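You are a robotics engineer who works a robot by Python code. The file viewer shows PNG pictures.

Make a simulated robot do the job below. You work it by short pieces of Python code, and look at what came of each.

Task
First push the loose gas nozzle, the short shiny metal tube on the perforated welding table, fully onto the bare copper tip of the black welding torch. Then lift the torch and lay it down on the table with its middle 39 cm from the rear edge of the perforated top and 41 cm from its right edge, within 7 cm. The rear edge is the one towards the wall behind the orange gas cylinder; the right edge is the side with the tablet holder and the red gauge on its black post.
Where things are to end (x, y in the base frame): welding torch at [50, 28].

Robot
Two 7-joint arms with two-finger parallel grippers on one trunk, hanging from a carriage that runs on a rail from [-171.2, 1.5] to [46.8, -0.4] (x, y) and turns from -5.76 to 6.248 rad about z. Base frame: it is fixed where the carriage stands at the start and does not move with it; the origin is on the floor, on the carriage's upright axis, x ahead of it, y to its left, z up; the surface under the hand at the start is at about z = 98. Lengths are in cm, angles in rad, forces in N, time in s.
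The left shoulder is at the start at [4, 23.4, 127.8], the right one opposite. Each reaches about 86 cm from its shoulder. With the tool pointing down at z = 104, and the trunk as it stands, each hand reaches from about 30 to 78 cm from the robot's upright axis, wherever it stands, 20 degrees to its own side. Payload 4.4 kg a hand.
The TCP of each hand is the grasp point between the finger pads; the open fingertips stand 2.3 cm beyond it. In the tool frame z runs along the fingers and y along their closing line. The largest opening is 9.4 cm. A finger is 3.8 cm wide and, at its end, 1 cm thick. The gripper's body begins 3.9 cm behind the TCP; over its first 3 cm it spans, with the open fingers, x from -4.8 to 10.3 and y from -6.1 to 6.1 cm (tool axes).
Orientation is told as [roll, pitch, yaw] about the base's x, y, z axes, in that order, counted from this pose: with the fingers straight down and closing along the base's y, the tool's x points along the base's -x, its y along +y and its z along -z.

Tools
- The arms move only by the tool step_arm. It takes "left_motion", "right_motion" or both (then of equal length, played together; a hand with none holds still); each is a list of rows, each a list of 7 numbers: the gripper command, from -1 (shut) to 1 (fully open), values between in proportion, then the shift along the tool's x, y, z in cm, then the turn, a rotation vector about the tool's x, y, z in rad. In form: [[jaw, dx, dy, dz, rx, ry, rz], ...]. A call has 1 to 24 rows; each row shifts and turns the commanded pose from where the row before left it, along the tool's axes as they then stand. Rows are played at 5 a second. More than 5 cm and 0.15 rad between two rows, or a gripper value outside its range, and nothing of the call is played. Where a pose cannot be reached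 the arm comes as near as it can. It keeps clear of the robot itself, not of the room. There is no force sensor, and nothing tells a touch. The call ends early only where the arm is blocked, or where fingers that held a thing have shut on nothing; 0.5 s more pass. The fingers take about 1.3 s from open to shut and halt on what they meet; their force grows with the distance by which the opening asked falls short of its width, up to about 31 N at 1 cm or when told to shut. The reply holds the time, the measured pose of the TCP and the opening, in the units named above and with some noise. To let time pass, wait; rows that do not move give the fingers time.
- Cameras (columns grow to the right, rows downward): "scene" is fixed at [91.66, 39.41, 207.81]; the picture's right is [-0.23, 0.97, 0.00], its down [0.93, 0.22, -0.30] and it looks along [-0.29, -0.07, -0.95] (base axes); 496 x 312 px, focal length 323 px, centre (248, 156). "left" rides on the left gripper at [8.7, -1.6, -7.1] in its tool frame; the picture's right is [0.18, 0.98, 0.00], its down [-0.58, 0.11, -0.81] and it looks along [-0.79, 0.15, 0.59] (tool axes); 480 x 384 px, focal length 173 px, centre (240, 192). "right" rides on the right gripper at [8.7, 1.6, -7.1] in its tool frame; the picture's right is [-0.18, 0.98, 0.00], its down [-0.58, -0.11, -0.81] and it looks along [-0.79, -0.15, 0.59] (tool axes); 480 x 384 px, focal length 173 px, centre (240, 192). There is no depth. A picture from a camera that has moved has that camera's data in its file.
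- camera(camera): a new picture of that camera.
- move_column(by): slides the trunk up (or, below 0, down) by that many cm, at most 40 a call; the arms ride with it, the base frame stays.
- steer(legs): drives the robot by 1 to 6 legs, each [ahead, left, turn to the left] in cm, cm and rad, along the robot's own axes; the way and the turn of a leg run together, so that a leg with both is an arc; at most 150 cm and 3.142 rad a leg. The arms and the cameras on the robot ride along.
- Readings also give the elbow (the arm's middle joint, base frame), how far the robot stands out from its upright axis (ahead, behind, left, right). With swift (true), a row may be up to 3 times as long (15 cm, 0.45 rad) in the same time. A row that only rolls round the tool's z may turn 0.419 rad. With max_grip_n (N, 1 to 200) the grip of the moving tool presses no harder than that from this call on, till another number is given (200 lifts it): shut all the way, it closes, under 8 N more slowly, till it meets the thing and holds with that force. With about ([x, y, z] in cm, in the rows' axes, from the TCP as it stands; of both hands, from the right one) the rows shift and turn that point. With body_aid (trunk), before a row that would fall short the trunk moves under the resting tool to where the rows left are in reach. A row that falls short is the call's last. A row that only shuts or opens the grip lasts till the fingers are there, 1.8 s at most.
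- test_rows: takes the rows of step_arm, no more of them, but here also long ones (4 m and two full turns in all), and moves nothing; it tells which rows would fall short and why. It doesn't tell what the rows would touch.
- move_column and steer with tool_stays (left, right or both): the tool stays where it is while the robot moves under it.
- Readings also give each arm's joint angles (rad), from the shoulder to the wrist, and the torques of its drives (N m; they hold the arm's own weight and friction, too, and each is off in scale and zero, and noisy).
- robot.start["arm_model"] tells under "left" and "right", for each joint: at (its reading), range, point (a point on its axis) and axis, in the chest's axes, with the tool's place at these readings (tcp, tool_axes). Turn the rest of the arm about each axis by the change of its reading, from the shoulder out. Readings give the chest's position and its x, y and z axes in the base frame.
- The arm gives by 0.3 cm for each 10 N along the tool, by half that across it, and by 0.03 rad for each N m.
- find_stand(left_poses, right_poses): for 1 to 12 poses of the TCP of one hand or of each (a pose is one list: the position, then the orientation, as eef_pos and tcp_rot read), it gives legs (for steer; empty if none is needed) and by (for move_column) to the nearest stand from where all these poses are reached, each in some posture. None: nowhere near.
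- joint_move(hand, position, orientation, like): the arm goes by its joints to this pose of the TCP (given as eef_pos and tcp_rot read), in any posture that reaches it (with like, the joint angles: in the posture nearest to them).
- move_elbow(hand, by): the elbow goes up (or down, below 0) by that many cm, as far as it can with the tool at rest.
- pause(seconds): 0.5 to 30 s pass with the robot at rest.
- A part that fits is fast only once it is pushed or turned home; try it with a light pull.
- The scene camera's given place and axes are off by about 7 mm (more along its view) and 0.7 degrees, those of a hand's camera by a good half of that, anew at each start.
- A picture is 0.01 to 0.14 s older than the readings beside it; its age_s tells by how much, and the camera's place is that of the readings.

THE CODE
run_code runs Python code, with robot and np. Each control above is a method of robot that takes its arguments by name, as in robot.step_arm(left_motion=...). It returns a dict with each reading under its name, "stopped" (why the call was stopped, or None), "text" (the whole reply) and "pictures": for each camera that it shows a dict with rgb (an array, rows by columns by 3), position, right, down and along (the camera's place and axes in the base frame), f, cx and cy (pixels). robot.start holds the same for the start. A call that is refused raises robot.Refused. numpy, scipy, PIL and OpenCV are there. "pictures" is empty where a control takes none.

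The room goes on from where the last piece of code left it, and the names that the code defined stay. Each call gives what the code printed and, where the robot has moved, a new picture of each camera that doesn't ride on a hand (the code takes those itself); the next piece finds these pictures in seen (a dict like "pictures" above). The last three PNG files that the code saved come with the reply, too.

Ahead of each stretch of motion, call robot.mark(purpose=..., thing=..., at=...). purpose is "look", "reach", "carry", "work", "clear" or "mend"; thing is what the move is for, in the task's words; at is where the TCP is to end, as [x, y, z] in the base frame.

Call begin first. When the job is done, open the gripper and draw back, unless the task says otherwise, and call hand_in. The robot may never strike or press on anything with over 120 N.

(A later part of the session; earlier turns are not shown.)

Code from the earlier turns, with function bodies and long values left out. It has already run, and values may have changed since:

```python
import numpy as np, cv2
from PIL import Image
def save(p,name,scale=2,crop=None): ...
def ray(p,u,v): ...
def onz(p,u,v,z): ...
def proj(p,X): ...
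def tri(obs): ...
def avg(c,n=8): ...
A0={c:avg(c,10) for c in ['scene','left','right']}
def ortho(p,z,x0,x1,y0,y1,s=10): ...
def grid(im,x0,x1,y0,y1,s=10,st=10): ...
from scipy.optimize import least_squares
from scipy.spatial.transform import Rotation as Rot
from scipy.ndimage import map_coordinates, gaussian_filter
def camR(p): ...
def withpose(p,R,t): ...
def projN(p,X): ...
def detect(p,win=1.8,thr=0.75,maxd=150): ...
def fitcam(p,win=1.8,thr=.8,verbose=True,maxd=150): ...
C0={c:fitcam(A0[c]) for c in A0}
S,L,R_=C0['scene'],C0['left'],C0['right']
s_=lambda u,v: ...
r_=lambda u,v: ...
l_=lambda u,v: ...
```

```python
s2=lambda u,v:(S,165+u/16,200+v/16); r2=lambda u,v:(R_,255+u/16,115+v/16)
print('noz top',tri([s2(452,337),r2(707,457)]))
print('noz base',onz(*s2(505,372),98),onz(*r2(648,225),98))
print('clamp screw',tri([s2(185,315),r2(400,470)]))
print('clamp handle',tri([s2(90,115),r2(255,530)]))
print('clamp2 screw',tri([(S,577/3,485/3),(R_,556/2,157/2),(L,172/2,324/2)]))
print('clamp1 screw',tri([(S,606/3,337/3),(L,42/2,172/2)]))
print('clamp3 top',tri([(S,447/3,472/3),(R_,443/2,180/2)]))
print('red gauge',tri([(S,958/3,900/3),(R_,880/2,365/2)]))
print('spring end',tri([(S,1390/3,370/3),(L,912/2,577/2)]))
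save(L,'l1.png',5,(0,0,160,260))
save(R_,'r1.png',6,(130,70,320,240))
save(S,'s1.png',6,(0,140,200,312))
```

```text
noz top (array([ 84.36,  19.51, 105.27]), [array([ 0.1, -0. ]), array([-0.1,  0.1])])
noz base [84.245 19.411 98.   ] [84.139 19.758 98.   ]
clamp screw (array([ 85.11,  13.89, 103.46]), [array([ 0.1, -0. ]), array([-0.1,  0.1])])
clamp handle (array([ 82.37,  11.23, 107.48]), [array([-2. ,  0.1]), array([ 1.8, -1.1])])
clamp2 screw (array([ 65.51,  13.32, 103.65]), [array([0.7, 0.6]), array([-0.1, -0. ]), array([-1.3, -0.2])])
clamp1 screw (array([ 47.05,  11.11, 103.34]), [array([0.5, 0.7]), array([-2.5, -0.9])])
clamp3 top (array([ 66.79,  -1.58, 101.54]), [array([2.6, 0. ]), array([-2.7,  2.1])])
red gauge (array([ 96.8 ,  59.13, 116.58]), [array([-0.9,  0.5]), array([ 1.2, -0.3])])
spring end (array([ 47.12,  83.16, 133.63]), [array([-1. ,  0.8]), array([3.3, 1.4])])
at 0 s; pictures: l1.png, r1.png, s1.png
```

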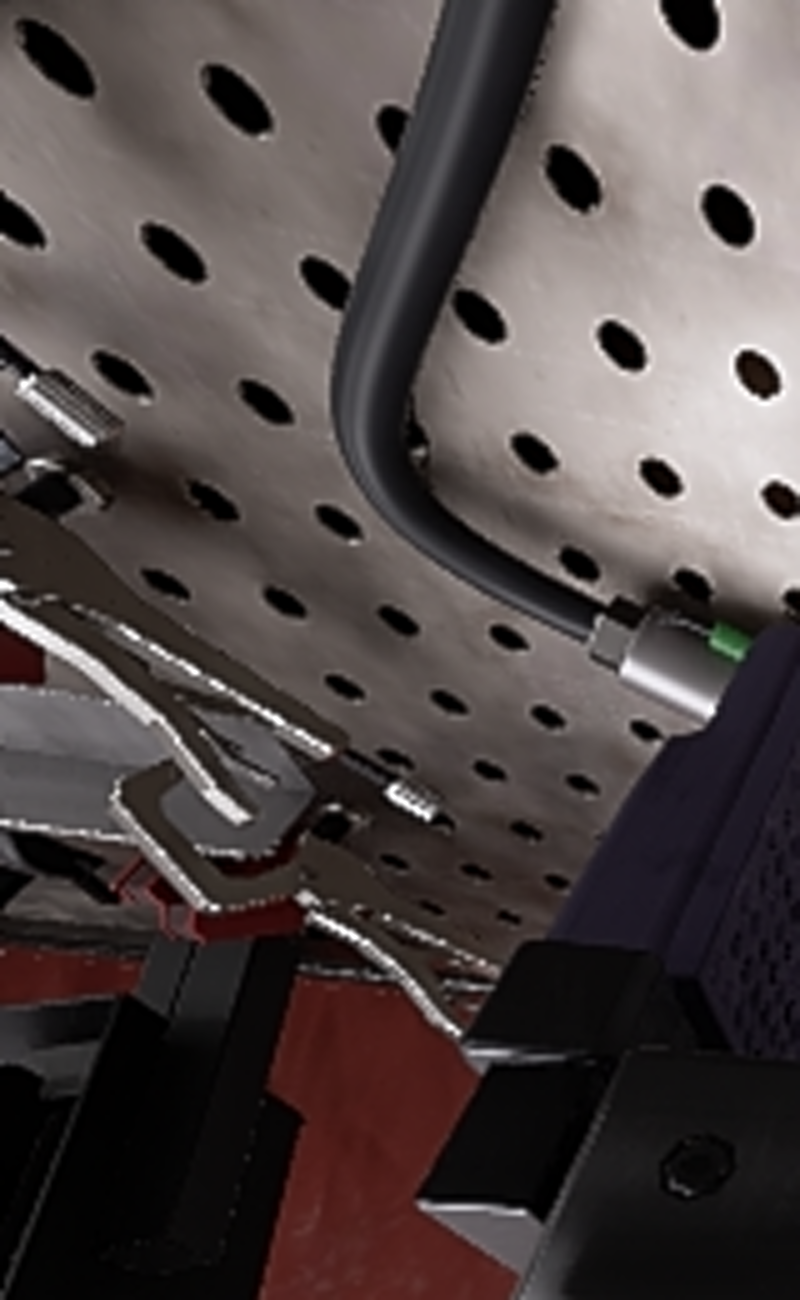

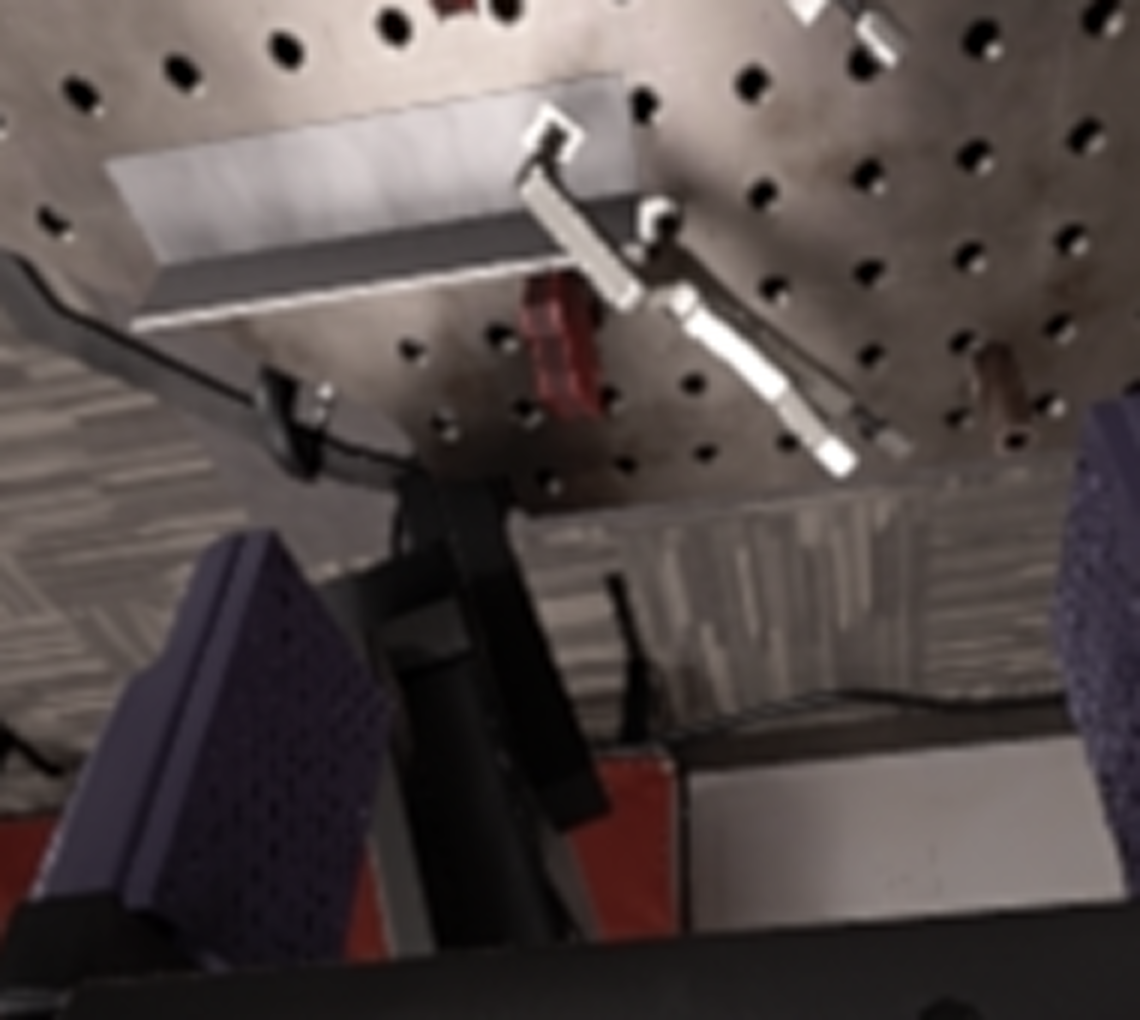

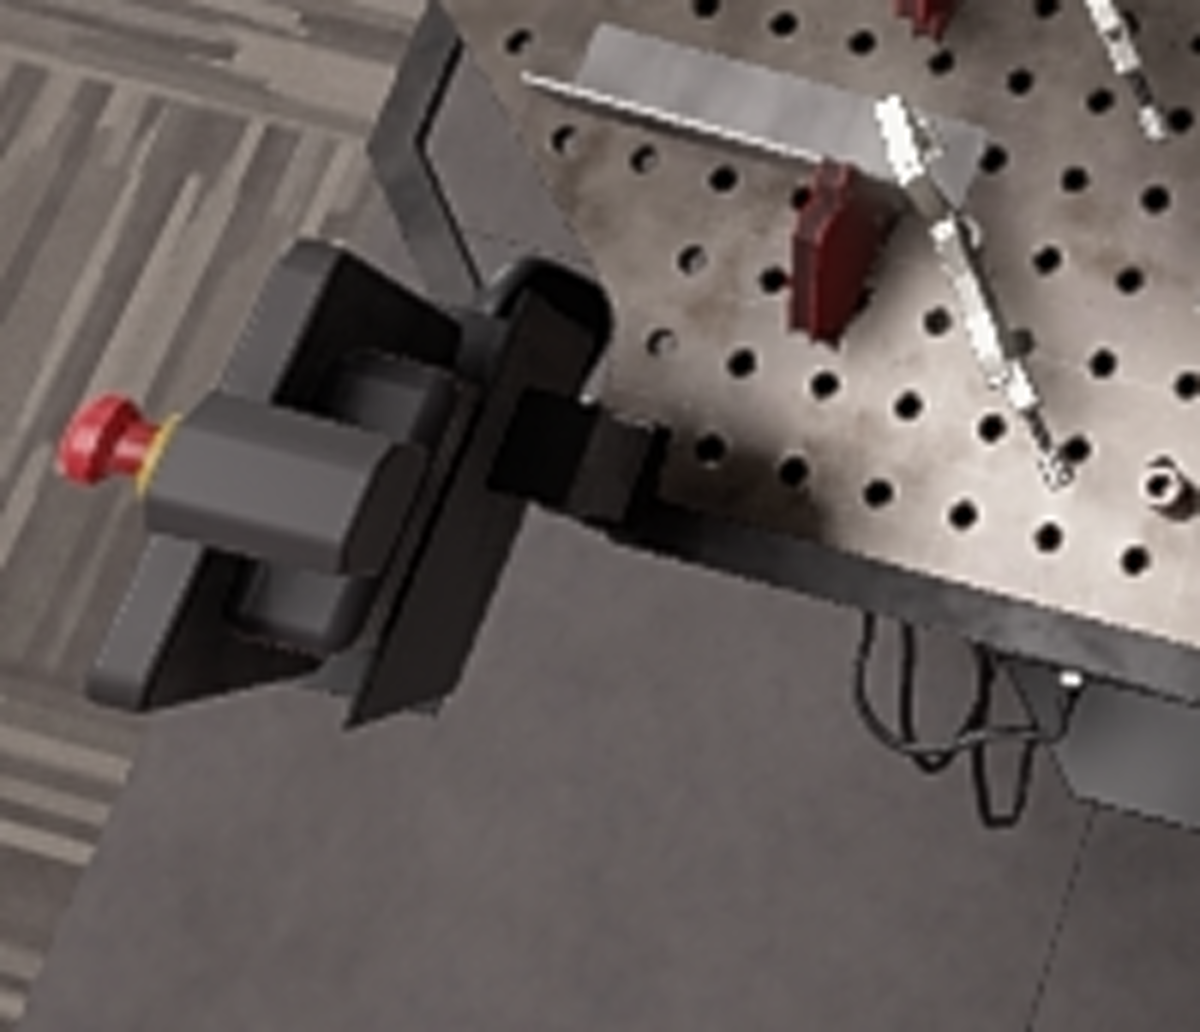

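```python
def gam(p,g=.6):
    q=dict(p);q['rgb']=(255*(p['rgbf']/255)**g).astype(np.uint8);return q
save(gam(S),'s1.png',12,(285,255,375,312))
save(gam(R_),'r1.png',9,(370,110,480,220))
save(gam(L),'l1.png',12,(220,180,300,230))
for u,v in [(713/3,28/3),(560/3,3/3)]:
    o,d=ray(S,u,v)
    for x in (6,8,9.4,12): print(o+d*(x-o[0])/d[0])
```

```text
[  6.     13.525 110.41 ]
[  8.     14.11  112.673]
[  9.4    14.52  114.258]
[ 12.     15.281 117.2  ]
[  6.     -6.605 109.288]
[  8.     -5.553 111.577]
[  9.4    -4.816 113.179]
[ 12.     -3.448 116.155]
at 0 s; pictures: s1.png, r1.png, l1.png
```

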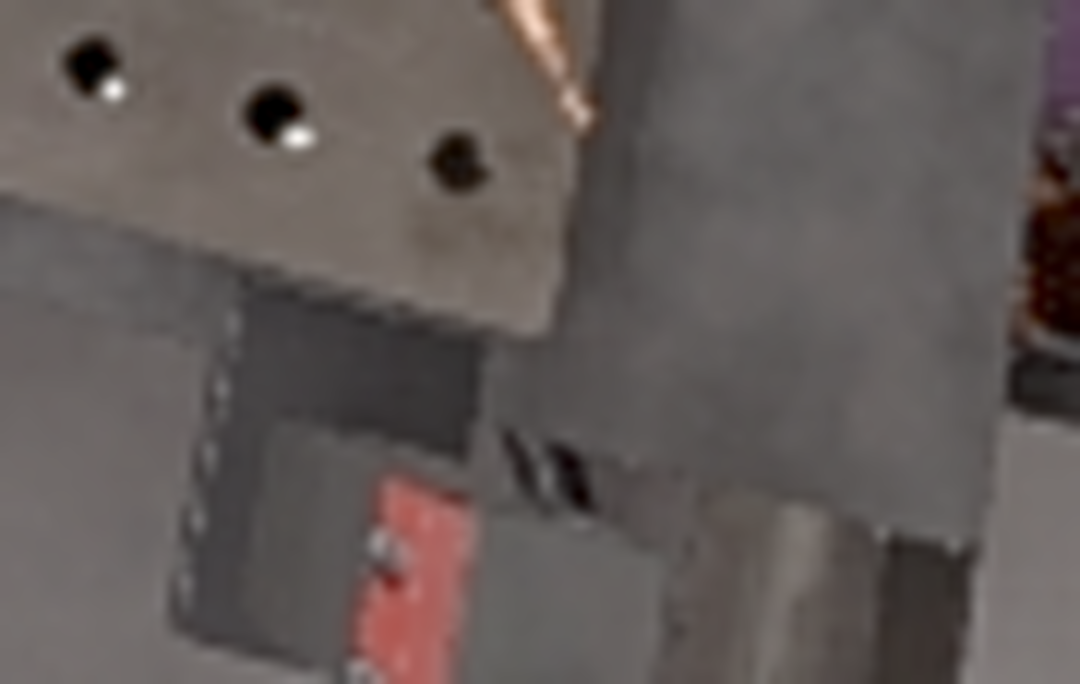

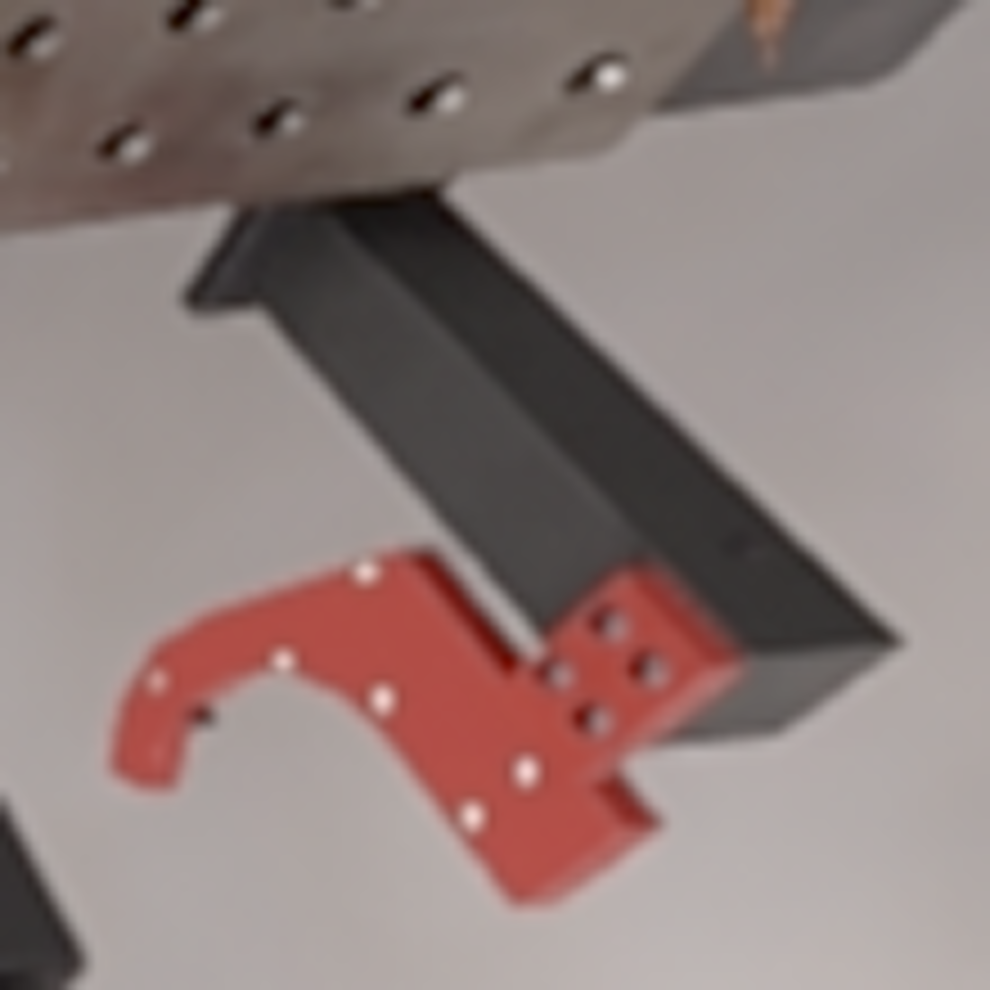

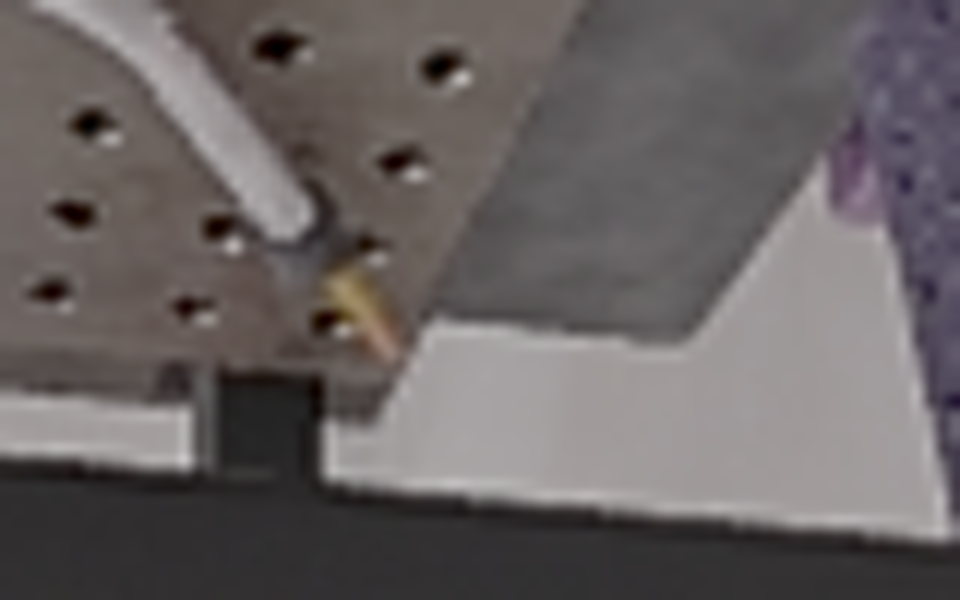

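```python
s3=lambda u,v:(S,285+u/12,255+v/12); r3=lambda u,v:(R_,370+u/9,110+v/9)
print('post top corner',tri([s3(665,550),r3(903,640)]))
print('gauge top corner',tri([s3(478,497),r3(745,660)]))
print('post base',tri([s3(482,340),r3(440,187)]))
AM=robot.start['arm_model']
def rv(v): return Rot.from_rotvec(v).as_matrix()
def Rz(a): return rv([0,0,a])
def rod(a,t):
    K=np.array([[0,-a[2],a[1]],[a[2],0,-a[0]],[-a[1],a[0],0]]);return np.eye(3)+np.sin(t)*K+(1-np.cos(t))*K@K
MM={h:dict(at=np.array(m['at']),rng=np.array(m['range']),pt=np.array(m['point']),ax=np.array([np.array(a)/np.linalg.norm(a) for a in m['axis']]),tcp=np.array(m['tcp']),T=np.array(m['tool_axes']).T) for h,m in AM.items()}
def fk(h,q,st):
    m=MM[h];R=Rz(st[3]);t=np.array(st[:3],float);pts=[];axs=[]
    for i in range(7):
        pts.append(R@m['pt'][i]+t);axs.append(R@m['ax'][i])
        Q=rod(m['ax'][i],q[i]-m['at'][i]);t=t+R@(m['pt'][i]-Q@m['pt'][i]);R=R@Q
    return R@m['tcp']+t,R@m['T'],np.array(pts),np.array(axs)
D0=np.diag([-1.,1,-1])
def rpy2R(r): return Rot.from_euler('xyz',r).as_matrix()@D0
def R2rpy(R): return Rot.from_matrix(R@D0).as_euler('xyz')
def ik(h,p,R,st,q0,iters=60,center=0.0):
    q=np.array(q0,float);lo,hi=MM[h]['rng'].T
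    for k in range(iters):
        P_,T,pts,axs=fk(h,q,st)
        e=np.r_[(p-P_)/30,Rot.from_matrix(R@T.T).as_rotvec()]
        J=np.r_[np.cross(axs,P_-pts).T/30,axs.T]
        w=np.ones(7)
        for rep in range(2):
            Jw=J*w;Ji=w[:,None]*(Jw.T@np.linalg.inv(Jw@Jw.T+1e-3*np.eye(6)))
            dq=Ji@e
            if center and k<iters-8:
                g=center*(np.exp(-(q-lo)/.25)-np.exp(-(hi-q)/.25));dq+=(g-Ji@(J@g))*w
            b=((q<=lo+1e-6)&(dq<0))|((q>=hi-1e-6)&(dq>0))
            if not b.any():break
            w[b]=0
        if np.abs(dq).max()>.4:dq*=.4/np.abs(dq).max()
        q=np.clip(q+dq,lo,hi)
        if not center and np.linalg.norm(e)<1e-4:break
    return q,np.linalg.norm(e),np.minimum(q-lo,hi-q).min()
st0=[0.09,-0.03,127.73,0]
for h in MM: print(fk(h,robot.start[h+'_joint angles'],st0)[0],robot.start[h+'_eef_pos'])
def toolR(z,x):
    z=np.array(z,float);z/=np.linalg.norm(z);x=np.array(x,float);x=x-(x@z)*z;x/=np.linalg.norm(x);return np.stack([x,np.cross(z,x),z],1)
rg=np.random.default_rng(0)
def allik(h,p,R,st,n=12):
    lo,hi=MM[h]['rng'].T;out=[]
    for i in range(n):
        q,e,m=ik(h,np.array(p,float),R,st,MM[h]['at'] if i==0 else rg.uniform(lo,hi),70,.3)
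        if e<2e-3 and not any(np.abs(q-o[0]).max()<.4 for o in out): out.append((q,m,fk(h,q,st)[2][3]))
    return sorted(out,key=lambda o:-o[1])
rad=np.radians
def pickR(yaw,tilt,up=1):
    z=[np.cos(rad(yaw))*np.sin(rad(tilt)),np.sin(rad(yaw))*np.sin(rad(tilt)),-np.cos(rad(tilt))]
    return toolR(z,[0,0,up])
for h,st in [('right',[20,0,135,.6]),('right',[20,0,135,1.2]),('left',[20,0,128,0])]:
  for yaw,tilt in [(0,60),(-15,60),(0,45)]:
    print(h,st,yaw,tilt)
    for o in allik(h,[84.3,19.5,103],pickR(yaw,tilt),st): print('   ',o)
```

```text
post top corner (array([ 95.4 ,  64.28, 118.14]), [array([ 0.2, -0.1]), array([-0.3,  0.1])])
gauge top corner (array([ 95.41,  60.13, 118.27]), [array([-0.2,  0.1]), array([ 0.3, -0.1])])
post base (array([93.18, 63.86, 96.23]), [array([-3.6,  2. ]), array([ 5.2, -2.3])])
[ 34.659  49.604 129.684] [34.55, 49.63, 129.76]
[ 56.58    6.019 141.79 ] [56.46, 6.04, 141.9]
right [20, 0, 135, 0.6] 0 60
    (array([ 0.551,  0.215, -0.622,  1.518, -0.474, -1.42 , -1.992]), np.float64(0.5872563844277932), array([ 57.815, -10.07 , 104.82 ]))
right [20, 0, 135, 0.6] -15 60
    (array([ 0.614,  0.137, -0.632,  1.385, -0.579, -1.603, -1.836]), np.float64(0.4037677709036247), array([ 57.86 ,  -6.466, 105.925]))
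    (array([ 1.471,  0.302, -2.144,  1.385, -2.482,  1.56 ,  2.284]), np.float64(0.3804300100053495), array([ 71.276,  -3.757, 129.681]))
    (array([ 0.519, -0.041, -0.353,  1.385,  2.319,  1.454,  1.13 ]), np.float64(0.35993347381288265), array([ 52.447,  -3.005, 103.994]))
right [20, 0, 135, 0.6] 0 45
    (array([ 0.846,  0.432, -1.031,  1.505,  0.131, -1.564, -1.729]), np.float64(0.4427847948984469), array([ 66.603, -12.555, 112.902]))
    (array([ 1.462,  0.461, -2.006,  1.504, -2.461,  1.306,  2.   ]), np.float64(0.4010944779938246), array([ 72.955,  -9.302, 129.913]))
right [20, 0, 135, 1.2] 0 60
    (array([0.042, 0.114, 0.403, 1.994, 2.51 , 1.303, 0.742]), np.float64(0.3520136022267977), array([50.025, -2.619, 98.082]))
    (array([ 1.067,  1.285, -1.726,  1.994,  0.245, -1.667, -0.904]), np.float64(0.33965217832363614), array([ 80.187,  -6.643, 128.043]))
    (array([ 1.629, -0.206,  2.428,  1.994, -2.591,  0.615, -2.205]), np.float64(0.13800329286042912), array([ 51.499,  31.915, 134.816]))
right [20, 0, 135, 1.2] -15 60
    (array([0.146, 0.06 , 0.404, 1.904, 2.276, 1.428, 0.885]), np.float64(0.4617585973331985), array([49.542,  1.682, 98.5  ]))
    (array([ 0.088,  0.225,  0.264,  1.905, -0.759, -1.571, -2.121]), np.float64(0.435686954947168), array([54.061, -2.282, 99.072]))
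    (array([ 1.386,  1.17 , -2.076,  1.904, -2.611,  1.776,  2.477]), np.float64(0.23139893591431537), array([ 80.448,  -1.434, 130.362]))
    (array([ 1.585, -0.288,  2.345,  1.904,  0.971, -0.29 ,  0.738]), np.float64(0.11308390048257749), array([ 48.627,  32.404, 133.318]))
right [20, 0, 135, 1.2] 0 45
    (array([ 0.25 , -0.064,  0.646,  1.995,  2.589,  1.42 ,  0.376]), np.float64(0.27358588690958596), array([47.06 ,  6.323, 99.283]))
    (array([ 1.652, -0.213,  2.319,  1.996, -0.14 , -0.484,  1.531]), np.float64(0.18873438940558857), array([ 51.483,  31.909, 135.877]))
    (array([ 0.807,  1.343, -1.327,  1.996, -2.679,  1.522,  2.071]), np.float64(0.18359809846127195), array([ 79.845,  -9.574, 127.655]))
    (array([-1.088,  2.196,  0.154,  1.996,  0.685, -1.149, -0.497]), np.float64(0.0641918498450893), array([ 79.024,   4.086, 142.618]))
    (array([ 1.354, -0.396,  1.959,  1.995,  2.599,  0.619, -0.912]), np.float64(0.00589235041982783), array([ 44.876,  31.733, 126.162]))
    (array([ 0.689, -0.398,  1.19 ,  1.996, -0.703, -1.051,  2.993]), np.float64(0.0035471944705364744), array([ 40.808,  21.487, 108.215]))
left [20, 0, 128, 0] 0 60
    (array([ 1.32 ,  0.722, -1.708,  1.766,  0.211, -1.031, -1.576]), np.float64(0.747170885677962), array([ 53.102,  45.848, 120.077]))
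    (array([ 0.433, -0.321,  0.204,  1.766, -0.153, -1.098,  2.857]), np.float64(0.08020041493529573), array([41.759, 12.204, 96.841]))
left [20, 0, 128, 0] -15 60
    (array([ 0.943,  0.755, -1.174,  1.754,  0.334, -0.819, -2.18 ]), np.float64(0.7590515020332247), array([ 48.38 ,  46.98 , 111.773]))
    (array([ 1.349,  0.787, -1.746,  1.754,  0.241, -0.722, -1.721]), np.float64(0.7590240620205837), array([ 51.784,  47.797, 121.175]))
    (array([ 0.434, -0.163,  0.151,  1.754,  0.186, -1.194,  2.72 ]), np.float64(0.23883729051630695), array([42.387, 17.828, 95.707]))
    (array([ 0.701,  0.631, -0.801,  1.754, -2.782,  0.906,  0.647]), np.float64(0.07990431099963491), array([ 46.005,  43.707, 105.265]))
left [20, 0, 128, 0] 0 45
    (array([ 1.315,  0.704, -1.592,  1.708,  0.595, -1.077, -1.862]), np.float64(0.8052147602818107), array([ 53.561,  45.283, 120.196]))
    (array([ 1.447,  0.692, -1.779,  1.708, -2.515,  1.011,  1.388]), np.float64(0.34749918694662174), array([ 54.464,  44.979, 123.546]))
at 0 s; pictures: none, as the robot has not moved
```

```python
save(gam(S,.5),'s1.png',8,(0,165,125,275))
save(gam(L,.4),'l1.png',6,(0,165,110,345))
save(gam(R_,.4),'r1.png',10,(165,130,255,235))
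```

```text
at 0 s; pictures: s1.png, l1.png, r1.png
```

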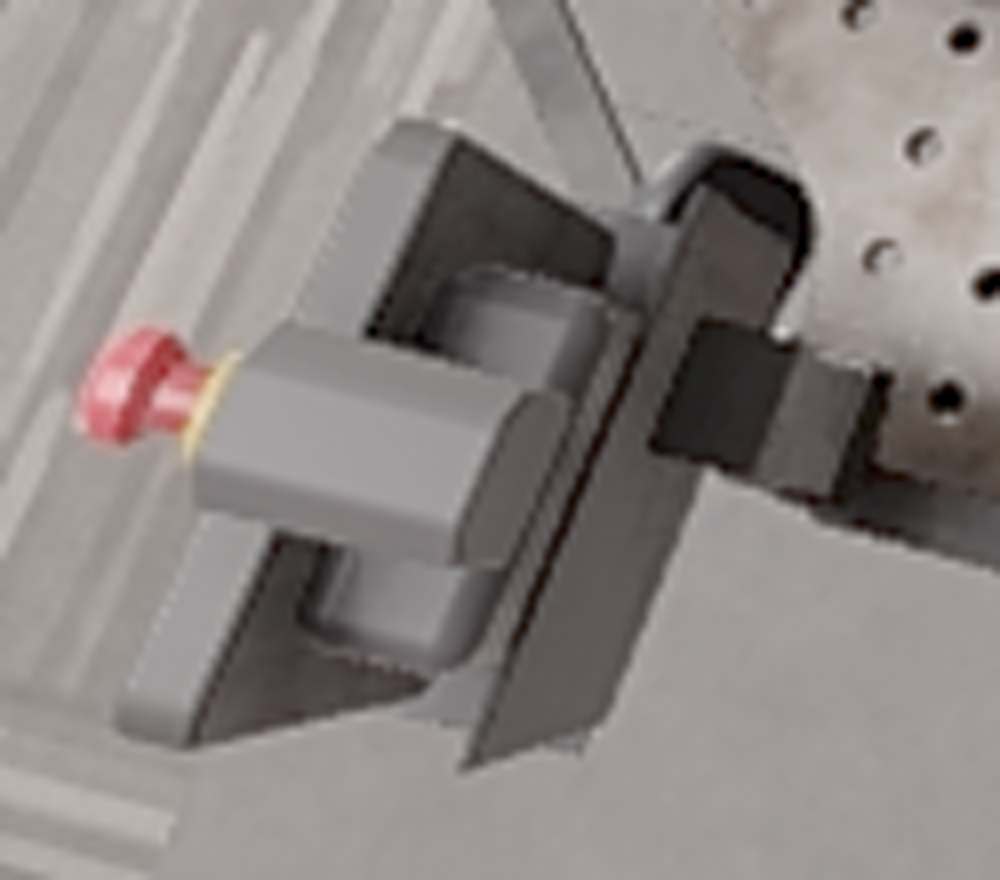

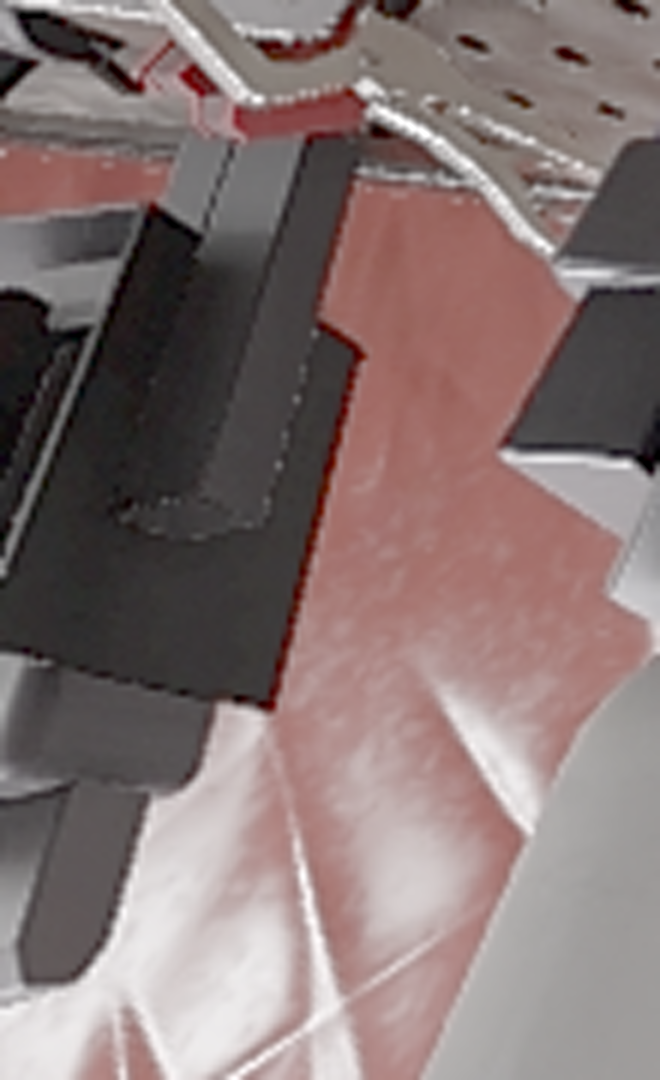

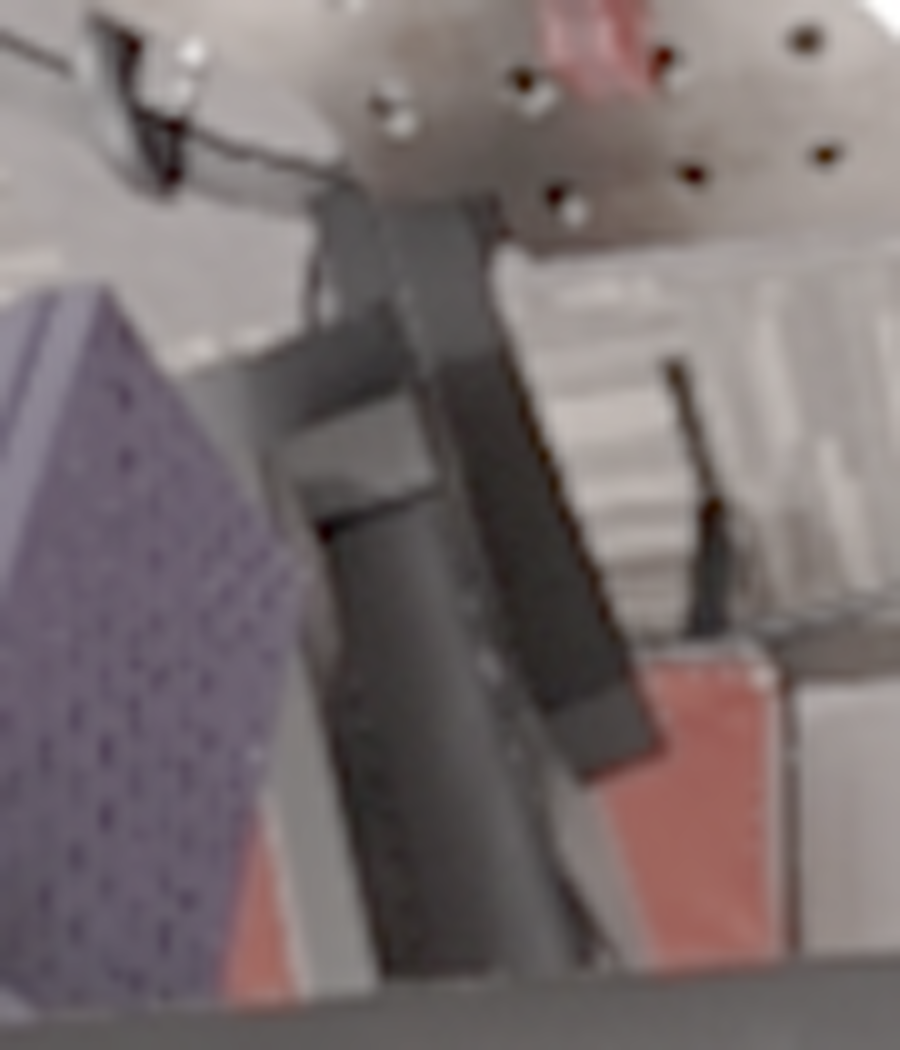

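```python
s4=lambda u,v:(S,u/8,165+v/8); l4=lambda u,v:(L,u/6,165+v/6); r4=lambda u,v:(R_,165+u/10,130+v/10)
print('plate top far',tri([s4(462,770),l4(275,712)]))
print('tablet top far',tri([s4(192,745),l4(75,985)]))
print('post',tri([s4(652,445),r4(665,755)]))
for z in (135,140,145,150): print(z,onz(*s4(455,135),z),onz(*s4(700,185),z),onz(*s4(530,395),z),onz(*s4(130,385),z))
# cable, from scene + left
sc=[(690,420),(665,395),(660,375),(680,352),(720,325),(770,287),(820,245),(870,215),(930,203),(1000,208),(1080,232),(1160,272),(1250,308),(1330,323),(1380,335)]
im=cv2.resize(L['rgb'],None,fx=2,fy=2)
for u,v in sc:
    print((u,v),[onz(S,u/3,v/3,z).round(0) for z in (99,105,112,120,130)])
    for z,c in zip((99,102,105,112,120,130),[(255,0,0),(255,128,0),(255,255,0),(0,255,0),(0,255,255),(255,0,255)]):
        X=onz(S,u/3,v/3,z)
        if (X-L['position'])@L['along']>1: cv2.circle(im,tuple(int(a) for a in proj(L,X)*2),3,c,-1)
Image.fromarray(im).save('l1.png')
```

```text
plate top far (array([102.85,  -4.33, 127.8 ]), [array([0.4, 0.3]), array([-0.5,  0.1])])
tablet top far (array([102.21,  -5.05, 139.72]), [array([-0.8, -0.8]), array([ 1.2, -0.4])])
post (array([ 92.56,  -4.67, 121.02]), [array([6. , 1.1]), array([-4. ,  2.4])])
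135 [ 85.756  -8.108 135.   ] [ 85.404  -0.68  135.   ] [ 92.146  -2.927 135.   ] [ 94.614 -13.881 135.   ]
140 [ 86.196  -4.895 140.   ] [ 85.868   2.023 140.   ] [ 92.148  -0.069 140.   ] [ 94.447 -10.273 140.   ]
145 [ 86.636  -1.682 145.   ] [ 86.333   4.727 145.   ] [ 92.151   2.788 145.   ] [ 94.28   -6.664 145.   ]
150 [ 87.077   1.53  150.   ] [ 86.797   7.43  150.   ] [ 92.153   5.645 150.   ] [ 94.113  -3.056 150.   ]
(690, 420) [array([53., 23., 99.]), array([ 55.,  24., 105.]), array([ 58.,  25., 112.]), array([ 61.,  26., 120.]), array([ 64.,  27., 130.])]
(665, 395) [array([51., 19., 99.]), array([ 53.,  20., 105.]), array([ 56.,  21., 112.]), array([ 59.,  23., 120.]), array([ 62.,  25., 130.])]
(660, 375) [array([48., 18., 99.]), array([ 51.,  19., 105.]), array([ 53.,  20., 112.]), array([ 57.,  22., 120.]), array([ 61.,  24., 130.])]
(680, 352) [array([45., 19., 99.]), array([ 47.,  20., 105.]), array([ 50.,  21., 112.]), array([ 54.,  23., 120.]), array([ 58.,  25., 130.])]
(720, 325) [array([40., 23., 99.]), array([ 43.,  24., 105.]), array([ 46.,  25., 112.]), array([ 50.,  26., 120.]), array([ 55.,  27., 130.])]
(770, 287) [array([33., 28., 99.]), array([ 36.,  28., 105.]), array([ 40.,  29., 112.]), array([ 45.,  30., 120.]), array([ 50.,  31., 130.])]
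(820, 245) [array([26., 33., 99.]), array([ 29.,  33., 105.]), array([ 34.,  33., 112.]), array([ 39.,  34., 120.]), array([ 45.,  34., 130.])]
(870, 215) [array([20., 38., 99.]), array([ 24.,  38., 105.]), array([ 29.,  38., 112.]), array([ 34.,  38., 120.]), array([ 40.,  38., 130.])]
(930, 203) [array([16., 45., 99.]), array([ 20.,  45., 105.]), array([ 25.,  44., 112.]), array([ 31.,  44., 120.]), array([ 38.,  43., 130.])]
(1000, 208) [array([15., 54., 99.]), array([ 19.,  53., 105.]), array([ 24.,  52., 112.]), array([ 30.,  51., 120.]), array([ 37.,  50., 130.])]
(1080, 232) [array([16., 65., 99.]), array([ 20.,  63., 105.]), array([ 25.,  62., 112.]), array([ 30.,  60., 120.]), array([ 37.,  57., 130.])]
(1160, 272) [array([19., 75., 99.]), array([ 23.,  73., 105.]), array([ 28.,  71., 112.]), array([ 33.,  68., 120.]), array([ 40.,  65., 130.])]
(1250, 308) [array([21., 87., 99.]), array([ 25.,  84., 105.]), array([ 30.,  81., 112.]), array([ 35.,  78., 120.]), array([ 42.,  73., 130.])]
(1330, 323) [array([21., 97., 99.]), array([ 25.,  93., 105.]), array([ 29.,  90., 112.]), array([ 35.,  86., 120.]), array([ 41.,  80., 130.])]
(1380, 335) [array([ 21., 103.,  99.]), array([ 25.,  99., 105.]), array([ 30.,  95., 112.]), array([ 35.,  90., 120.]), array([ 41.,  85., 130.])]
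at 0 s; pictures: l1.png
```

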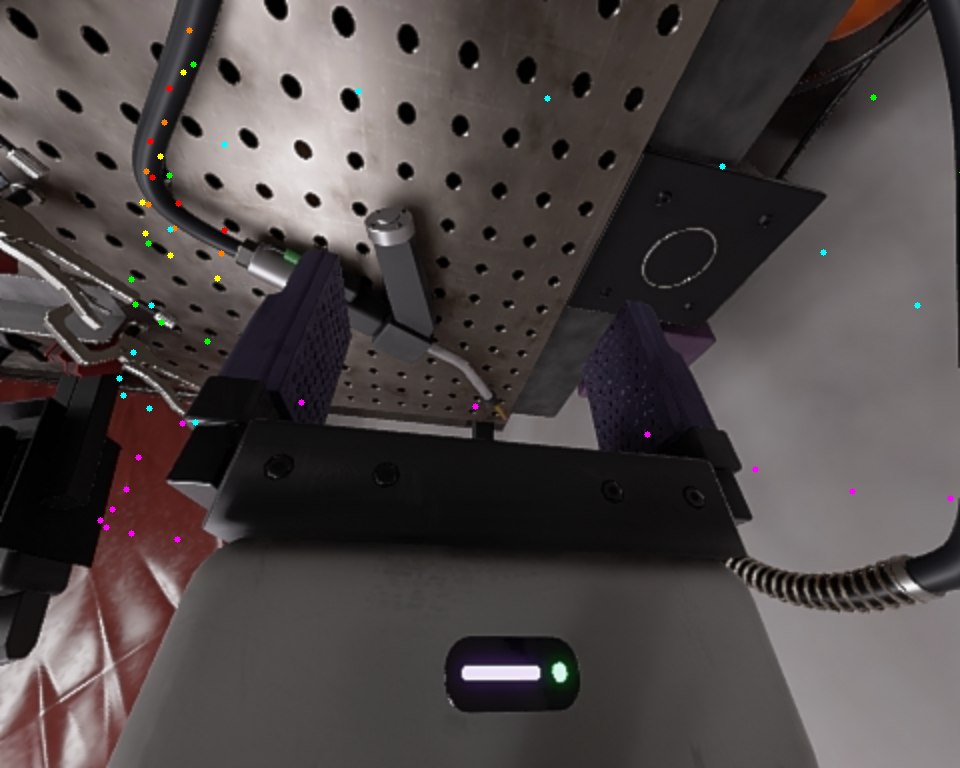

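```python
from scipy.spatial.transform import Slerp
from scipy.interpolate import CubicSpline
def dirv(a): return np.array([np.cos(rad(a)),np.sin(rad(a)),0.])
UP=np.array([0,0,1.])
TH=35
def insR(psi,phi):
    a=-dirv(psi);c=np.cos(rad(phi))*UP+np.sin(rad(phi))*dirv(psi-90)
    return toolR(np.cos(rad(TH))*a-np.sin(rad(TH))*c,np.sin(rad(TH))*a+np.cos(rad(TH))*c)
def boxd(p,lo,hi): return np.linalg.norm(np.maximum(0,np.maximum(np.array(lo)-p,p-np.array(hi))))
def clear(pts):
    seg=np.r_[np.linspace(pts[1],pts[3],8),np.linspace(pts[3],pts[5],8)]
    return [round(min(boxd(p,*b) for p in seg),1) for b in [([83,-15,98],[104,0,141]),([95,59,95],[112,65,119]),([25,-25,98],[86,14,110])]]
def sim(h,q,keys):
    p0,R0,s0=keys[0][1:]
    for name,p,R,s in keys[1:]:
        mm=9;cl=[99]*3;ee=0
        for t in np.linspace(0,1,15)[1:]:
            Rt=rv(t*Rot.from_matrix(R@R0.T).as_rotvec())@R0;st=np.array(s0)*(1-t)+np.array(s)*t
            q,e,m=ik(h,np.array(p0)*(1-t)+np.array(p)*t,Rt,st,q);mm=min(mm,m);ee=max(ee,e)
            pts=fk(h,q,st)[2];cl=np.minimum(cl,clear(pts))
        print(h,name,'q',q.round(2),'err %.3f marg %.2f'%(ee,mm),'elb',pts[3].round(0),'wr',pts[5].round(0),'clr',cl)
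        p0,R0,s0=p,R,s
stA=[0,0,136,0];st1=[11,0,136,rad(55)];st2=[29,0,136,rad(80)]
G=np.array([56.3,43.9,100.8]);psi=8;H=np.array([42,42,107.]);tipH=H+37*dirv(psi)
for yaw,phi in [(0,45),(-15,45),(0,55)]:
  sim('right',MM['right']['at'],[('s',[56.5,6,141.9],D0,st0),('up',[56.5,6,141.9],D0,stA),('st1',[56.5,6,141.9],D0,st1),
  ('pre',[79,19.5,112],pickR(yaw,TH,-1),st1),('grasp',[84.3,19.5,103.2],pickR(yaw,TH,-1),st1),('lift',[84.3,20.5,112],pickR(yaw,TH,-1),st1),
  ('ride',Rz(st2[3]-st1[3])@np.array([84.3-st1[0],20.5,112])+[st2[0],0,0],Rz(st2[3]-st1[3])@pickR(yaw,TH,-1),st2),
  ('preins',tipH+8*dirv(psi),insR(psi,phi),st2),('ins',tipH-3*dirv(psi),insR(psi,phi),st2),('out',tipH+5*dirv(psi)+[0,-5,8],insR(psi,phi),st2)])
sim('left',MM['left']['at'],[('s',[34.55,49.6,129.8],D0,st0),('up',[34.55,49.6,129.8],D0,stA),('st1',[34.55,49.6,129.8],D0,st1),('st2',[34.55,49.6,129.8],D0,st2),
 ('grasp',G,Rz(rad(14))@D0,st2),('hold',H,Rz(rad(14+psi-36))@D0,st2),('goal',[43,31,100.8],Rz(rad(14-36))@D0,st2)])
```

```text
right up q [ 1.85 -0.01 -1.35  1.03 -1.43  1.9  -2.05] err 0.000 marg 0.00 elb [ 40. -20. 147.] wr [ 57.   6. 158.] clr [32.1 76.3 25.5]
right st1 q [ 2.03  1.28 -1.31  2.24 -0.99  2.01 -1.07] err 0.000 marg 0.00 elb [ 68. -21. 143.] wr [ 56.   6. 158.] clr [16.1 76.3 26. ]
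right pre q [ 1.47  1.09 -1.74  1.79 -2.29  1.43 -1.35] err 0.000 marg 0.02 elb [ 70. -12. 133.] wr [ 70.  19. 125.] clr [13.1 47.3 16.2]
right grasp q [ 1.33  1.01 -1.78  1.51 -2.35  1.19 -1.38] err 0.000 marg 0.52 elb [ 70. -10. 130.] wr [ 75.  19. 116.] clr [11.4 44.3  8.5]
right lift q [ 1.47  1.05 -1.73  1.59 -2.26  1.33 -1.48] err 0.000 marg 0.52 elb [ 70. -11. 133.] wr [ 75.  20. 125.] clr [11.2 43.8  9. ]
right ride q [ 1.47  1.05 -1.73  1.59 -2.26  1.33 -1.48] err 0.000 marg 0.59 elb [ 87.  15. 133.] wr [ 78.  46. 125.] clr [ 3.3 22.3 16.9]
right preins q [ 1.06  0.89 -1.29  0.62 -0.53  1.58 -2.82] err 0.000 marg 0.19 elb [ 84.  18. 124.] wr [101.  44. 114.] clr [ 9.6 15.4 14.7]
right ins q [ 0.96  1.07 -1.3   1.26 -0.51  1.15 -2.66] err 0.000 marg 0.20 elb [ 87.  12. 125.] wr [ 90.  42. 114.] clr [ 9.9 15.5 13.4]
right out q [ 1.05  1.23 -1.26  1.24 -0.49  1.35 -2.61] err 0.000 marg 0.35 elb [ 89.   8. 129.] wr [ 98.  38. 122.] clr [ 6.5 17.8 13.6]
right up q [ 1.85 -0.01 -1.35  1.03 -1.43  1.9  -2.05] err 0.000 marg 0.00 elb [ 40. -20. 147.] wr [ 57.   6. 158.] clr [32.1 76.3 25.5]
right st1 q [ 2.03  1.28 -1.31  2.24 -0.99  2.01 -1.07] err 0.000 marg 0.00 elb [ 68. -21. 143.] wr [ 56.   6. 158.] clr [16.1 76.3 26. ]
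right pre q [ 1.48  1.03 -1.76  1.72 -2.22  1.56 -1.14] err 0.000 marg 0.02 elb [ 70. -10. 134.] wr [ 70.  22. 125.] clr [13.  45.2 16.8]
right grasp q [ 1.35  0.95 -1.79  1.43 -2.28  1.32 -1.19] err 0.000 marg 0.46 elb [ 69.  -7. 130.] wr [ 75.  22. 116.] clr [11.9 42.   9.2]
right lift q [ 1.49  0.99 -1.75  1.52 -2.21  1.47 -1.27] err 0.000 marg 0.54 elb [ 70.  -8. 134.] wr [ 75.  23. 125.] clr [11.5 41.5  9.7]
right ride q [ 1.49  0.99 -1.75  1.52 -2.21  1.47 -1.27] err 0.000 marg 0.51 elb [ 86.  17. 134.] wr [ 78.  48. 125.] clr [ 5.1 21.5 17.6]
right preins q [ 1.05  0.89 -1.26  0.62 -0.55  1.58 -2.81] err 0.000 marg 0.19 elb [ 84.  18. 124.] wr [101.  44. 114.] clr [ 9.7 15.4 14.5]
right ins q [ 0.94  1.07 -1.26  1.26 -0.53  1.16 -2.64] err 0.000 marg 0.21 elb [ 87.  11. 125.] wr [ 90.  42. 114.] clr [ 9.9 15.5 13.1]
right out q [ 1.03  1.22 -1.22  1.24 -0.5   1.36 -2.6 ] err 0.000 marg 0.36 elb [ 89.   8. 129.] wr [ 98.  38. 122.] clr [ 6.5 17.8 13.4]
right up q [ 1.85 -0.01 -1.35  1.03 -1.43  1.9  -2.05] err 0.000 marg 0.00 elb [ 40. -20. 147.] wr [ 57.   6. 158.] clr [32.1 76.3 25.5]
right st1 q [ 2.03  1.28 -1.31  2.24 -0.99  2.01 -1.07] err 0.000 marg 0.00 elb [ 68. -21. 143.] wr [ 56.   6. 158.] clr [16.1 76.3 26. ]
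right pre q [ 1.47  1.09 -1.74  1.79 -2.29  1.43 -1.35] err 0.000 marg 0.02 elb [ 70. -12. 133.] wr [ 70.  19. 125.] clr [13.1 47.3 16.2]
right grasp q [ 1.33  1.01 -1.78  1.51 -2.35  1.19 -1.38] err 0.000 marg 0.52 elb [ 70. -10. 130.] wr [ 75.  19. 116.] clr [11.4 44.3  8.5]
right lift q [ 1.47  1.05 -1.73  1.59 -2.26  1.33 -1.48] err 0.000 marg 0.52 elb [ 70. -11. 133.] wr [ 75.  20. 125.] clr [11.2 43.8  9. ]
right ride q [ 1.47  1.05 -1.73  1.59 -2.26  1.33 -1.48] err 0.000 marg 0.59 elb [ 87.  15. 133.] wr [ 78.  46. 125.] clr [ 3.3 22.3 16.9]
right preins q [ 1.02  0.91 -1.26  0.64 -0.44  1.55 -2.98] err 0.000 marg 0.03 elb [ 84.  17. 124.] wr [101.  43. 112.] clr [ 8.9 16.4 13.6]
right ins q [ 0.91  1.08 -1.26  1.26 -0.42  1.11 -2.86] err 0.000 marg 0.04 elb [ 87.  11. 124.] wr [ 90.  41. 112.] clr [ 9.3 16.5 12.3]
right out q [ 0.99  1.24 -1.22  1.25 -0.4   1.31 -2.8 ] err 0.000 marg 0.14 elb [ 89.   7. 129.] wr [ 98.  37. 120.] clr [ 5.8 18.8 12.5]
left up q [ 0.    1.45  0.41  2.07  1.66 -1.99  0.49] err 0.000 marg 0.02 elb [  7.  61. 133.] wr [ 35.  50. 146.] clr [69.5 66.9 29.4]
left st1 q [-1.15  2.57  1.29  1.76  1.9  -1.4   0.16] err 0.148 marg 0.00 elb [ -3.  52. 149.] wr [ 30.  50. 146.] clr [69.5 66.9 35.3]
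left st2 q [-1.15  2.57  1.34  1.91  1.89 -1.35 -0.11] err 0.249 marg 0.00 elb [ -6.  41. 149.] wr [ 26.  48. 146.] clr [73.5 71.8 31.8]
left grasp q [-1.15  2.57  0.93  2.09  1.8  -0.66  0.12] err 1.139 marg 0.00 elb [ -6.  41. 148.] wr [ 22.  46. 132.] clr [73.3 73.8 31.8]
left hold q [-1.15  2.57  0.93  2.2   1.6  -0.81 -0.13] err 1.106 marg 0.00 elb [ -6.  41. 148.] wr [ 22.  42. 132.] clr [73.6 75.1 31.8]
left goal q [-1.15  2.57  0.84  2.39  1.42 -0.72 -0.03] err 0.805 marg 0.00 elb [ -6.  41. 147.] wr [ 20.  36. 129.] clr [72.2 75.8 29.4]
at 0 s; pictures: none, as the robot has not moved
```

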